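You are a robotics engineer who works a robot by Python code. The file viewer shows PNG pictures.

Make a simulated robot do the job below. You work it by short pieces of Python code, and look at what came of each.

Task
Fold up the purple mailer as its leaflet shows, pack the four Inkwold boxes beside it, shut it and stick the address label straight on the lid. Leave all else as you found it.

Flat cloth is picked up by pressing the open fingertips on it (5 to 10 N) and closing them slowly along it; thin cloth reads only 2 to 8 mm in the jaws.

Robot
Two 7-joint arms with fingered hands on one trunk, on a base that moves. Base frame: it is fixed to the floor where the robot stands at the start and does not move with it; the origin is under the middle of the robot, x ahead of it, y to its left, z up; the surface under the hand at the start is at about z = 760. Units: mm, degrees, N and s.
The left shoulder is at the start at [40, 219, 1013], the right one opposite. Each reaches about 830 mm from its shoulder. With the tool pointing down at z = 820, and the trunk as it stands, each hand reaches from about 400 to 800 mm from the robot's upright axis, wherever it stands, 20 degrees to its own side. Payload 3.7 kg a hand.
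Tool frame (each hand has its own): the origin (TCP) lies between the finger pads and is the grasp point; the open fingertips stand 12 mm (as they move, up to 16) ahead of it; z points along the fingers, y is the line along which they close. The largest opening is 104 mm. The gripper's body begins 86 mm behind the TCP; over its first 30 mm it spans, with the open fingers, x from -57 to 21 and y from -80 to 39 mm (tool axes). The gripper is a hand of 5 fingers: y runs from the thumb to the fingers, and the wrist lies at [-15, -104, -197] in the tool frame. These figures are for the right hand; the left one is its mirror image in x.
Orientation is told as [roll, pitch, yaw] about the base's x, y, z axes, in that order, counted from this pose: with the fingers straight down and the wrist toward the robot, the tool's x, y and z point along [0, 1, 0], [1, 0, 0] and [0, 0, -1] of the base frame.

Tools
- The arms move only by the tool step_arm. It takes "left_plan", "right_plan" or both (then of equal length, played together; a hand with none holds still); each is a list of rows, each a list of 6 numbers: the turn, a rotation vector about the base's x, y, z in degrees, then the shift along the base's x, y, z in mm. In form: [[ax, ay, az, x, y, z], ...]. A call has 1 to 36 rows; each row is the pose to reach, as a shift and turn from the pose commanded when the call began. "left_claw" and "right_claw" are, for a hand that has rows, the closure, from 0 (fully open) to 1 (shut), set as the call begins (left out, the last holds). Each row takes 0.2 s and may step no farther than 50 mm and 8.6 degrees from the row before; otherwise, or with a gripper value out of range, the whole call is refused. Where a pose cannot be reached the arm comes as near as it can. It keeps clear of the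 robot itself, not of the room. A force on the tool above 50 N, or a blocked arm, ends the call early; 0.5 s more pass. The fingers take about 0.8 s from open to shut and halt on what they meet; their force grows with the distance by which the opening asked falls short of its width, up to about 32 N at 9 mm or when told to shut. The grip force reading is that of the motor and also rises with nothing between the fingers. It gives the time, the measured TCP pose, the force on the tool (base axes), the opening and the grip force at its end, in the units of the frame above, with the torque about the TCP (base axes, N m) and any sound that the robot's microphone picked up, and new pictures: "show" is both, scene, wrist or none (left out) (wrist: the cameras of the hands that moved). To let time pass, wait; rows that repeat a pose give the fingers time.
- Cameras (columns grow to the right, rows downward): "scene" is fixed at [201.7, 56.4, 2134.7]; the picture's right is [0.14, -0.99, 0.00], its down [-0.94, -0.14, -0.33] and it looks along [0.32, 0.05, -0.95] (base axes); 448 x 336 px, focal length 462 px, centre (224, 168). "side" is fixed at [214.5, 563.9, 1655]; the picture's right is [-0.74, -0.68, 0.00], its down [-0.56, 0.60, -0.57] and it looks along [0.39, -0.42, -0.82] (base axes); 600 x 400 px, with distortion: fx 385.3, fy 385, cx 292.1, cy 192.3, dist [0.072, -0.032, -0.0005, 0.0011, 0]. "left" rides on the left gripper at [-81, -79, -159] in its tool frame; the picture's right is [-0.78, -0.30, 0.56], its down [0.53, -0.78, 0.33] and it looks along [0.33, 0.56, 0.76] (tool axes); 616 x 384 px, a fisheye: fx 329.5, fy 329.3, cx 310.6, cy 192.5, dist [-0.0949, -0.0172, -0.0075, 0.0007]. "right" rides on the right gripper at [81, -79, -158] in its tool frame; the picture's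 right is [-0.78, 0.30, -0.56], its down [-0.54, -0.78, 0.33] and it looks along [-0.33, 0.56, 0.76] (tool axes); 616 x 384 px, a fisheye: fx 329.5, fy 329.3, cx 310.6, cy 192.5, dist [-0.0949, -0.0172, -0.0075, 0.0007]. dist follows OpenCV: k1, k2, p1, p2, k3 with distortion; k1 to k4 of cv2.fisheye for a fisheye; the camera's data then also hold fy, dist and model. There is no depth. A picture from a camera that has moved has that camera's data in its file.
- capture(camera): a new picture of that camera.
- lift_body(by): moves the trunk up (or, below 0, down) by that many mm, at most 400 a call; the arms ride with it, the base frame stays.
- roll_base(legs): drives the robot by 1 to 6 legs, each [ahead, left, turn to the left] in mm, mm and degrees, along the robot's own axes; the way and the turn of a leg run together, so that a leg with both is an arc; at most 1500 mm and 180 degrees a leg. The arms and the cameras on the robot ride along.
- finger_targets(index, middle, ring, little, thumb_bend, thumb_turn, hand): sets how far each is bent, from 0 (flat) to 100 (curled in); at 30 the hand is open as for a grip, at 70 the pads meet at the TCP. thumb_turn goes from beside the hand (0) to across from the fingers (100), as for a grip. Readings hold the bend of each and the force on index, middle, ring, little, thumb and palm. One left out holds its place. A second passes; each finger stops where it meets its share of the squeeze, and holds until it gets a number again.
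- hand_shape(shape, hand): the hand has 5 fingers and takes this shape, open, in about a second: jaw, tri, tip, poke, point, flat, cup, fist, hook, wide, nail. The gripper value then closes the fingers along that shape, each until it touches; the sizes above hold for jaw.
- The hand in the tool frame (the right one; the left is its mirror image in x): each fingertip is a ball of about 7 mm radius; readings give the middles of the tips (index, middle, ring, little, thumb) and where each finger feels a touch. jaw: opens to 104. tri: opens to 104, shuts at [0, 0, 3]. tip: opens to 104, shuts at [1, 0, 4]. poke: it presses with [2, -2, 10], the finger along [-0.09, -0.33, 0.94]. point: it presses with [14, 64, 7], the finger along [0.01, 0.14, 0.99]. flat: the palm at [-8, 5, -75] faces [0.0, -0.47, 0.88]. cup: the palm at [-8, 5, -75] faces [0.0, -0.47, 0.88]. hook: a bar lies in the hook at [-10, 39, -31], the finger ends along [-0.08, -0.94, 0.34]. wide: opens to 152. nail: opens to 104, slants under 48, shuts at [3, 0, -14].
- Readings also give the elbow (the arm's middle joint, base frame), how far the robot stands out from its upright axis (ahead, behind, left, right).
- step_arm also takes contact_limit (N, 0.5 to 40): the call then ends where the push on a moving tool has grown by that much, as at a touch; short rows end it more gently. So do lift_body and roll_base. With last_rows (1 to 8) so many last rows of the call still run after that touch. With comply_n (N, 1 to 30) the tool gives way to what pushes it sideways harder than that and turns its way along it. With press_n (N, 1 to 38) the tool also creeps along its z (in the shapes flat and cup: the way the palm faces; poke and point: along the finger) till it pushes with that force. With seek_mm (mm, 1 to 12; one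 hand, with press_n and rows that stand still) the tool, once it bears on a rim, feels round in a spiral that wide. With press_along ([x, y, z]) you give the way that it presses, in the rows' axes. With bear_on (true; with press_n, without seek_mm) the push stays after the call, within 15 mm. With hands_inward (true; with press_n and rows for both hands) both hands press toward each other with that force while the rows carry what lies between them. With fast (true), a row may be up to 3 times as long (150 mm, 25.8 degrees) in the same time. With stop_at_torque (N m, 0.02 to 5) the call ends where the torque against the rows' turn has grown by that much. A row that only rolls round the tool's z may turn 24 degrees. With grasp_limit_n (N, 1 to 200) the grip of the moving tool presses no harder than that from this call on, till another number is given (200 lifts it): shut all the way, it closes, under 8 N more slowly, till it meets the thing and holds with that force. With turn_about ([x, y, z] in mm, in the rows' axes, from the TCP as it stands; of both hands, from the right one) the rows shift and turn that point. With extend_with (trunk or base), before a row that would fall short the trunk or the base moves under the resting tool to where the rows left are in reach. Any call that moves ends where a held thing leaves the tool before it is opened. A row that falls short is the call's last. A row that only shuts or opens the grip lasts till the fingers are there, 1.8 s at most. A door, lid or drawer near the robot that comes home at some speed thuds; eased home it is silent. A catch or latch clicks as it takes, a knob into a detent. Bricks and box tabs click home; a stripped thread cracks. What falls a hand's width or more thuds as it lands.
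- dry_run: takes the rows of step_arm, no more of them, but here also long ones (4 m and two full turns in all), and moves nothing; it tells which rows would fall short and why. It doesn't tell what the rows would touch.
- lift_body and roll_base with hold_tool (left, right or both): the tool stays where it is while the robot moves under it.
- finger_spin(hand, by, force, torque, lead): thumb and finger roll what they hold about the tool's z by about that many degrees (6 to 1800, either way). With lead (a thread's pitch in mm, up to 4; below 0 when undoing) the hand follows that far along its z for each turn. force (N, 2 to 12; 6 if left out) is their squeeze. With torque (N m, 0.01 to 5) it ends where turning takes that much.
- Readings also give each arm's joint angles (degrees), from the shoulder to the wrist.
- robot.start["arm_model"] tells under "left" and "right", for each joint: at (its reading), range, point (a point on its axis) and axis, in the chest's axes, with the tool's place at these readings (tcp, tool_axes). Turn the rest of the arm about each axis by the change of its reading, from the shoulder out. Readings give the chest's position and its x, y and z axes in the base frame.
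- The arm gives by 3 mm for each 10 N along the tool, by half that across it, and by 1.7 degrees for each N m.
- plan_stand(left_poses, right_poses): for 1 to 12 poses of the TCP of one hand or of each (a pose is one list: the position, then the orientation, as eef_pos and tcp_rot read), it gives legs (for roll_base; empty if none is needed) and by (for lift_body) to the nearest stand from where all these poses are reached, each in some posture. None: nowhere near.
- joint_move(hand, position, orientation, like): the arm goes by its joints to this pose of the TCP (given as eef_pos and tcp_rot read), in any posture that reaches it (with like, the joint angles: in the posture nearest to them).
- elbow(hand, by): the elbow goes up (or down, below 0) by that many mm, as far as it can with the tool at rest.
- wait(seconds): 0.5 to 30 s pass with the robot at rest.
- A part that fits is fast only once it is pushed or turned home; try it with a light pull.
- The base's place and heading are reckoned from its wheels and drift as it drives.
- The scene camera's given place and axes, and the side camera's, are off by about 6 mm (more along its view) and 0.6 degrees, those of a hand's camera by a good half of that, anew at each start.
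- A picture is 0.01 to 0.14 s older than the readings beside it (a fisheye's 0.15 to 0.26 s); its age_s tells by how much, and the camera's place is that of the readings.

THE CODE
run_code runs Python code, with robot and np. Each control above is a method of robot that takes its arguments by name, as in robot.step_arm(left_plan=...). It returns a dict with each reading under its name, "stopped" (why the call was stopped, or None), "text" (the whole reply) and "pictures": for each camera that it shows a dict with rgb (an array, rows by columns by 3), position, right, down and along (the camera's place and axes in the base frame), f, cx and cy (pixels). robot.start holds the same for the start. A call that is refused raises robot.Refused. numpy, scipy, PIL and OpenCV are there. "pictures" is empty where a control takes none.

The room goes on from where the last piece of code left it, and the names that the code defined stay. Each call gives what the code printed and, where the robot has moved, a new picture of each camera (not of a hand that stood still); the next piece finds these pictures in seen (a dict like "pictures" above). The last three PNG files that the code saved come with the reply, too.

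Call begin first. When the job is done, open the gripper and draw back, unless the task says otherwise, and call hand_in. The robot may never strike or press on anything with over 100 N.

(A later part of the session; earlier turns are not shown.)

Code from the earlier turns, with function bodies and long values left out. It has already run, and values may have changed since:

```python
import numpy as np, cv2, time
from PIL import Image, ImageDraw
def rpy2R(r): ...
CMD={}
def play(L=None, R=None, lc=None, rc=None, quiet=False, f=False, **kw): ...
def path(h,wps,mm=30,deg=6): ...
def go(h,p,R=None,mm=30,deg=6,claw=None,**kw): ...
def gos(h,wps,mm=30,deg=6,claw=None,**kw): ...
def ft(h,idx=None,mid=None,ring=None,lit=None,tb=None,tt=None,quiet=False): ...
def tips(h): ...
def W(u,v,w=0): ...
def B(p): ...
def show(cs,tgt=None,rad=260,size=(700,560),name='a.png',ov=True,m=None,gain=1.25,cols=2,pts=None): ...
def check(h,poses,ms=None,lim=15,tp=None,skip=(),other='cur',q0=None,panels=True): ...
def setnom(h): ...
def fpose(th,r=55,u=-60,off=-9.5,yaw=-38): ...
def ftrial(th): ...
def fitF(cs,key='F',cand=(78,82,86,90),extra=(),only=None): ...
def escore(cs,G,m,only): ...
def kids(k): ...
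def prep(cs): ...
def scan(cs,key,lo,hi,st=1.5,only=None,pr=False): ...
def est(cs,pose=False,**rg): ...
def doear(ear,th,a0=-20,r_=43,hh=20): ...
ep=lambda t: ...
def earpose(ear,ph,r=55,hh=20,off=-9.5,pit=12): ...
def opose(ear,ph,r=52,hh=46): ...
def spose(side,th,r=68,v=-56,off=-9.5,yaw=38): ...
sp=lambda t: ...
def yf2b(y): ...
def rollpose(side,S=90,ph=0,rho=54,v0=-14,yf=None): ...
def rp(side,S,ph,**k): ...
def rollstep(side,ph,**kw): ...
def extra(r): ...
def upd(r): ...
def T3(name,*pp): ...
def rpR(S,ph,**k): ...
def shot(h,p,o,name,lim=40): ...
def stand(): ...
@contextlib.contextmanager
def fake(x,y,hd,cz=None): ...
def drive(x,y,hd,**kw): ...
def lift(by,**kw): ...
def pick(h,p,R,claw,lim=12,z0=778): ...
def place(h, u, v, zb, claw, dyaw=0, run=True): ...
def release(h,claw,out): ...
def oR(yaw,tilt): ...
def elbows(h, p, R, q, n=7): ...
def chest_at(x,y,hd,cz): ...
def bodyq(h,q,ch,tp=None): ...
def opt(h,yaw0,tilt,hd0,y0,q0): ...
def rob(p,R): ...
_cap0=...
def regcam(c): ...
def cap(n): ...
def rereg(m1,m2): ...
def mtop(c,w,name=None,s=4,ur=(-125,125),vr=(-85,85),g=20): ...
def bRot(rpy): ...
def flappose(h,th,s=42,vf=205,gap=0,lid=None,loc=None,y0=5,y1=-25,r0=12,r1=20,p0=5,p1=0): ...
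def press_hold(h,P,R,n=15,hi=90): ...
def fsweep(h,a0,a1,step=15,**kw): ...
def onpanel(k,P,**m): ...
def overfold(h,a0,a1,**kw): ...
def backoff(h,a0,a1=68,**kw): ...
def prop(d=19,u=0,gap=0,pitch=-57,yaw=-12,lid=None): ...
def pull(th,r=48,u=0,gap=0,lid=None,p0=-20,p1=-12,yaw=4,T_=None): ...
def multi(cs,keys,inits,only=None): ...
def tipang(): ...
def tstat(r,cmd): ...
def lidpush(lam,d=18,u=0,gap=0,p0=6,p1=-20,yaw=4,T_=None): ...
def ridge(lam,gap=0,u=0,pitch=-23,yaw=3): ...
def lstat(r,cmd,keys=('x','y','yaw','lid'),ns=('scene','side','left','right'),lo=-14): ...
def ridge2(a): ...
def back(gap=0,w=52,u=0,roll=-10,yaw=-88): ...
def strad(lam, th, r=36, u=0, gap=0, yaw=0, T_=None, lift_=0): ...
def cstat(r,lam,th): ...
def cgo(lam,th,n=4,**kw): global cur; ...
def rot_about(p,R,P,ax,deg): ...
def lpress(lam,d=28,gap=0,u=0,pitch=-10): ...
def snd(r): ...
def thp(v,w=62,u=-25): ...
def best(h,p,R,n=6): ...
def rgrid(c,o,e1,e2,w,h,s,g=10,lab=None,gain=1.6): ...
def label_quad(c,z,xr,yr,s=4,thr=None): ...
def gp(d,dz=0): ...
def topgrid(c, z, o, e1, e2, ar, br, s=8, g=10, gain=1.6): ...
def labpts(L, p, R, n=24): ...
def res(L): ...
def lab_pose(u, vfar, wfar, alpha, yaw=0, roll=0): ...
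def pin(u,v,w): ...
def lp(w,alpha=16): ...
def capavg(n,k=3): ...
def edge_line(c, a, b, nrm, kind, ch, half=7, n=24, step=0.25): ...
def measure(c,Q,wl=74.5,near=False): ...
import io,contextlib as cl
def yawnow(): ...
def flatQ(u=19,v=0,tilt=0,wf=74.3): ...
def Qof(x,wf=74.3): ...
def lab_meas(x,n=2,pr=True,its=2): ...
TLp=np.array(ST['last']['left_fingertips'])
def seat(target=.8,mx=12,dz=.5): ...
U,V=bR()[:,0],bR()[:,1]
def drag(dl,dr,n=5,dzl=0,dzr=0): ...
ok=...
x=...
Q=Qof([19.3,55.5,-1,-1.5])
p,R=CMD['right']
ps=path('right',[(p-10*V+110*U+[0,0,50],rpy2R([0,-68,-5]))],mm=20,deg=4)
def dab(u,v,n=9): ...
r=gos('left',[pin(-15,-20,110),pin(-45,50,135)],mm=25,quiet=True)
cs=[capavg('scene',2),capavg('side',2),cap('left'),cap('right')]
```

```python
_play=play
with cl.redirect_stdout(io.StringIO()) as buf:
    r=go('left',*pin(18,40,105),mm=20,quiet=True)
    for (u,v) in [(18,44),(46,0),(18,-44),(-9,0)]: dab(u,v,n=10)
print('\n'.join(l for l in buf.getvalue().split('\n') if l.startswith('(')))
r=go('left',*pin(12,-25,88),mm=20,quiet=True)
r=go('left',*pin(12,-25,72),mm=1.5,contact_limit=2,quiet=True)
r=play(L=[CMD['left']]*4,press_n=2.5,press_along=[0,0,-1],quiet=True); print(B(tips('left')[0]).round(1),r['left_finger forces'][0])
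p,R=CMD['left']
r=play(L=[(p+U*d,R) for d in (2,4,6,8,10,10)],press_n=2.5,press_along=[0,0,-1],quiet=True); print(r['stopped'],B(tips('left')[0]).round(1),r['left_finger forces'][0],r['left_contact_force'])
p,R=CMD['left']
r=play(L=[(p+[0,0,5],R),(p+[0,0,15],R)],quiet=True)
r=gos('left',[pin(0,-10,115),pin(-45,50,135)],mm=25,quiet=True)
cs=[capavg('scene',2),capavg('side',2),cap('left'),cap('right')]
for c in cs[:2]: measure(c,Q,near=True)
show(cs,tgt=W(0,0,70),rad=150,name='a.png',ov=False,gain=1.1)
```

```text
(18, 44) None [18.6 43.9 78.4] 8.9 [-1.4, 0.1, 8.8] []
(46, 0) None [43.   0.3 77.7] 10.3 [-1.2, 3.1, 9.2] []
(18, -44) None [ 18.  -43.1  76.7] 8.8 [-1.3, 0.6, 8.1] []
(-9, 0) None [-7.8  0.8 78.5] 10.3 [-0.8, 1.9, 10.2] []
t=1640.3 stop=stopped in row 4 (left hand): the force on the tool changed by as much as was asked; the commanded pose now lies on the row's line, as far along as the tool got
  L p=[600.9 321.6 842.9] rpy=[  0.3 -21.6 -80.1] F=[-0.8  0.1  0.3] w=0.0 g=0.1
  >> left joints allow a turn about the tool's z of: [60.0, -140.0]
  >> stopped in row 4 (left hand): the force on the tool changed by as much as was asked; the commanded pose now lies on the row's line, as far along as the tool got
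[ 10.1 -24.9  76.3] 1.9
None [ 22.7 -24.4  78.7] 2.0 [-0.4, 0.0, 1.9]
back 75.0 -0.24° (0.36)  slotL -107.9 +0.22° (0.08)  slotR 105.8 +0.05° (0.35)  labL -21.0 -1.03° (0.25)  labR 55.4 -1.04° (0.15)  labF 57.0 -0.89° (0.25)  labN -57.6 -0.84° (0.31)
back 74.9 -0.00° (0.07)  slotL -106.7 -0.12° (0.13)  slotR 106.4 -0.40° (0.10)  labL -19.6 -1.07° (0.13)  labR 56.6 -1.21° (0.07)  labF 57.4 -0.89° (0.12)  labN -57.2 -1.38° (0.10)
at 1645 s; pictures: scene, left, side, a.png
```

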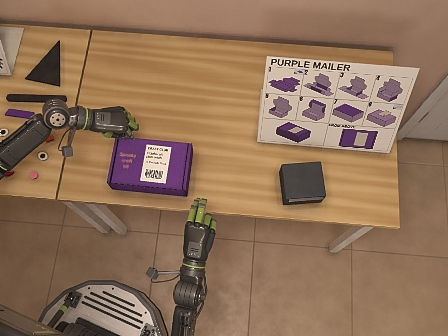

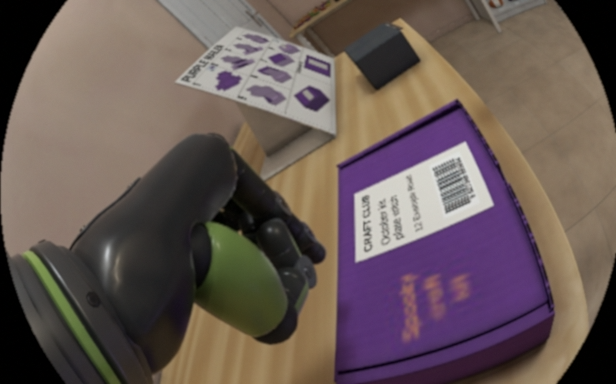

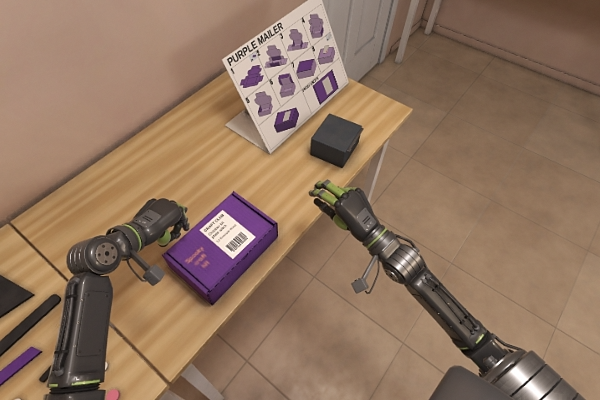

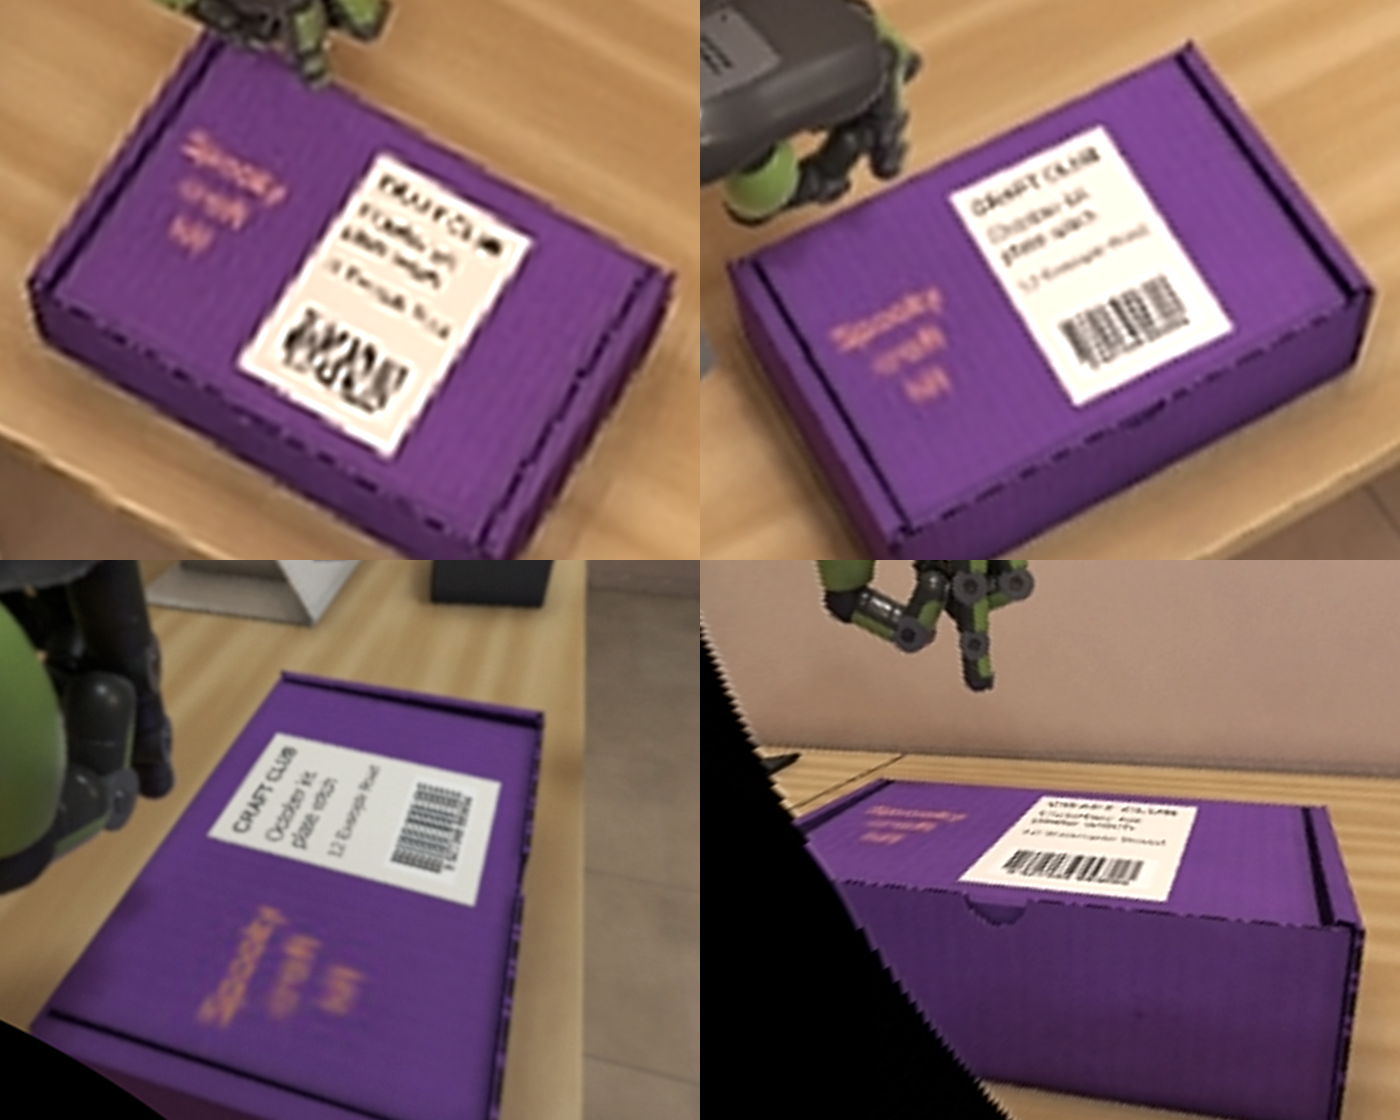

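```python
ps=path('left',[(W(-120,0,230),bRot((0,-15,-65))),(np.array([520,620,1010.]),rpy2R([0,-10,-40]))],mm=25,deg=5)
check('left',ps,lim=40); r=play(L=ps,quiet=True); print(r['stopped'])
for h in ('left','right'):
    robot.hand_shape(shape='jaw',hand=h); r=upd(robot.hand_shape(shape='jaw',hand=h))
r=play(L=[CMD['left']]*4,R=[CMD['right']]*4,lc=0.0,rc=0.0)
r=drive(-40,540,-17)
r=upd(robot.wait(seconds=5))
a0=robot.start['pictures']; s1=_cap0('scene'); s2=_cap0('side')
up=lambda a,k: cv2.resize(a,None,fx=k,fy=k,interpolation=cv2.INTER_CUBIC)
Image.fromarray(np.vstack([up(a0['scene']['rgb'][:260],2.6),up(s1['rgb'][:260],2.6)])).save('c1.png')
Image.fromarray(np.vstack([up(a0['side']['rgb'],1.7),up(s2['rgb'],1.7)])).save('c2.png')
cs=[capavg('scene',2),capavg('side',2)]
for c in cs: measure(c,Q,near=True)
```

```text
left n=14 ikerr 0 (11, 'J4', 13) [ 66.  68. -43. 133.  71. -76.  38.] 
None
t=1654.5 stop=None
  L p=[ 520.1  620.4 1007.9] rpy=[ -0.2 -10.  -40.1] F=[ 0.  -0.7  0.9] w=98.5 g=0.1
  R p=[478.  154.  942.4] rpy=[ -1.1 -67.6  -3.7] F=[ 0.2  0.1 -0.2] w=99.2 g=0.0
  >> left joints allow a turn about the tool's z of: [210.0, -150.0]
  >> right joints allow a turn about the tool's z of: [30.0, -260.0]
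t=1656.1 stop=None
  L p=[ 420.   614.3 1008.1] rpy=[ -0.2 -10.  -40.2] F=[-0.3  0.4  0. ] w=98.5 g=0.1
  R p=[376.7 148.6 943.9] rpy=[ -1.1 -67.7  -3.9] F=[-0.4  0.3 -0.2] w=99.2 g=0.0
[-41.7 537.1 -16.6] [-42.8, 539.8, 1105.4]
back 74.8 +0.02° (0.38)  slotL -107.8 +0.11° (0.12)  slotR 105.9 +0.10° (0.38)  labL -21.0 -1.03° (0.25)  labR 55.4 -1.04° (0.16)  labF 57.0 -0.89° (0.25)  labN -57.6 -0.84° (0.31)
back 75.0 -0.01° (0.04)  slotL -106.7 -0.05° (0.11)  slotR 106.4 -0.34° (0.13)  labL -19.6 -1.07° (0.13)  labR 56.6 -1.21° (0.07)  labF 57.4 -0.95° (0.08)  labN -57.2 -1.38° (0.10)
at 1661 s; pictures: scene, right, left, side, c1.png, c2.png
```

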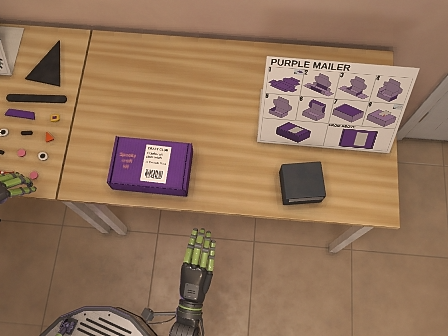

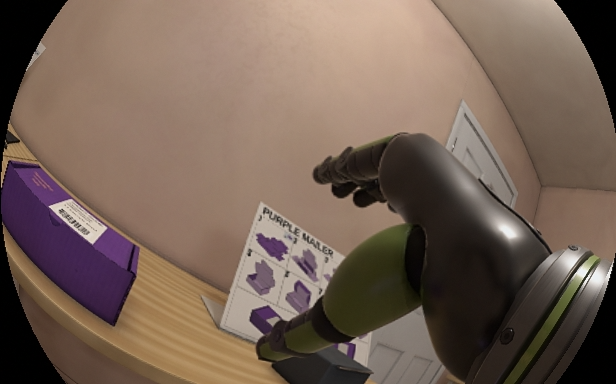

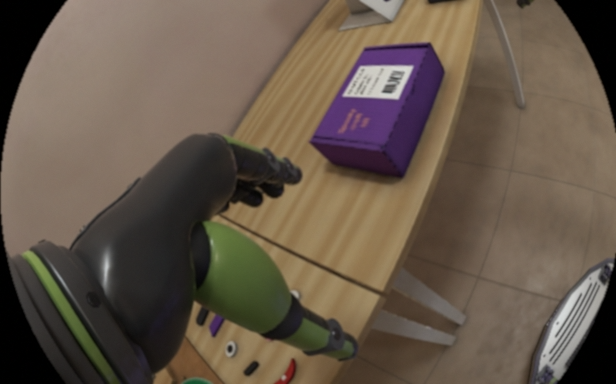

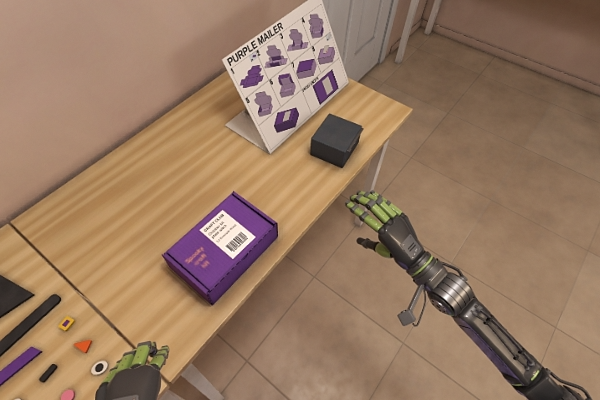

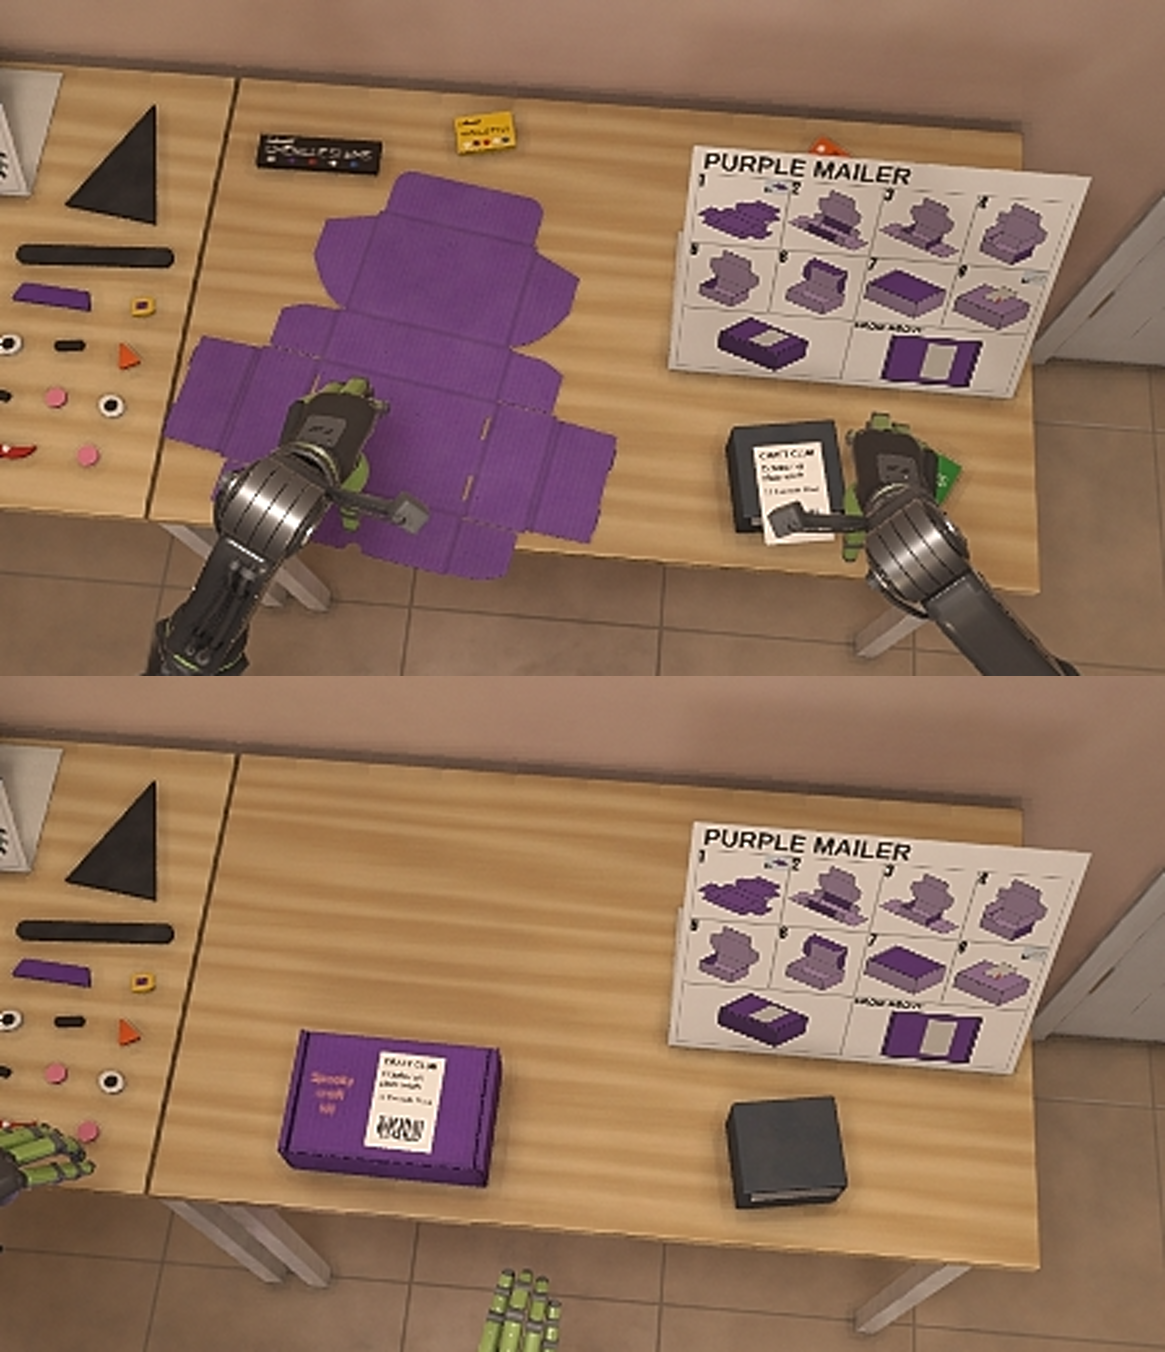

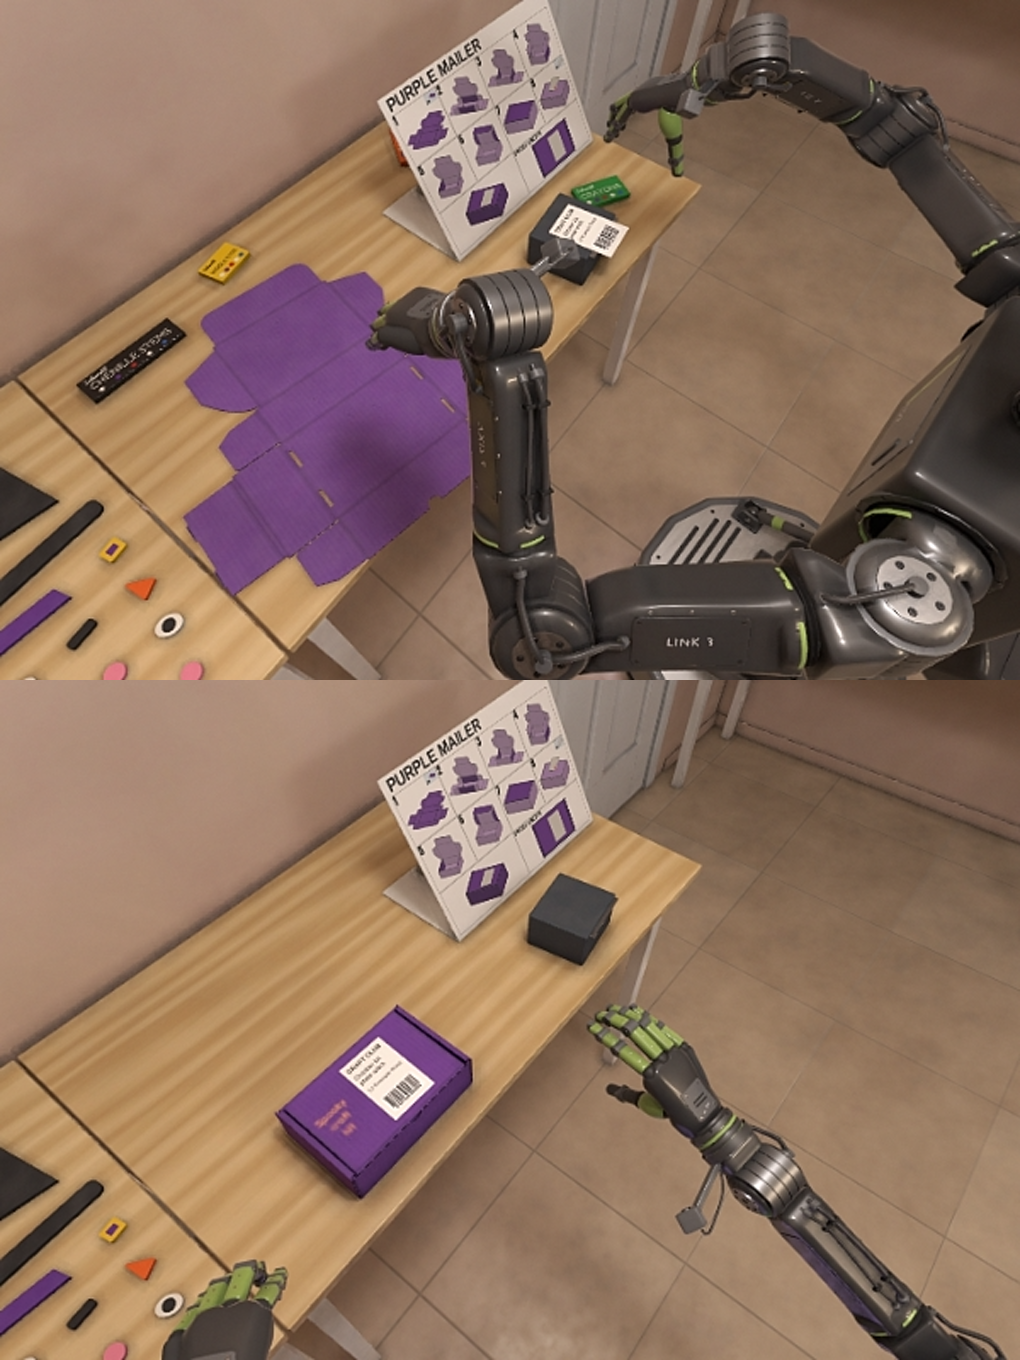

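Request:
hand_in()

```text
Handed in.
```

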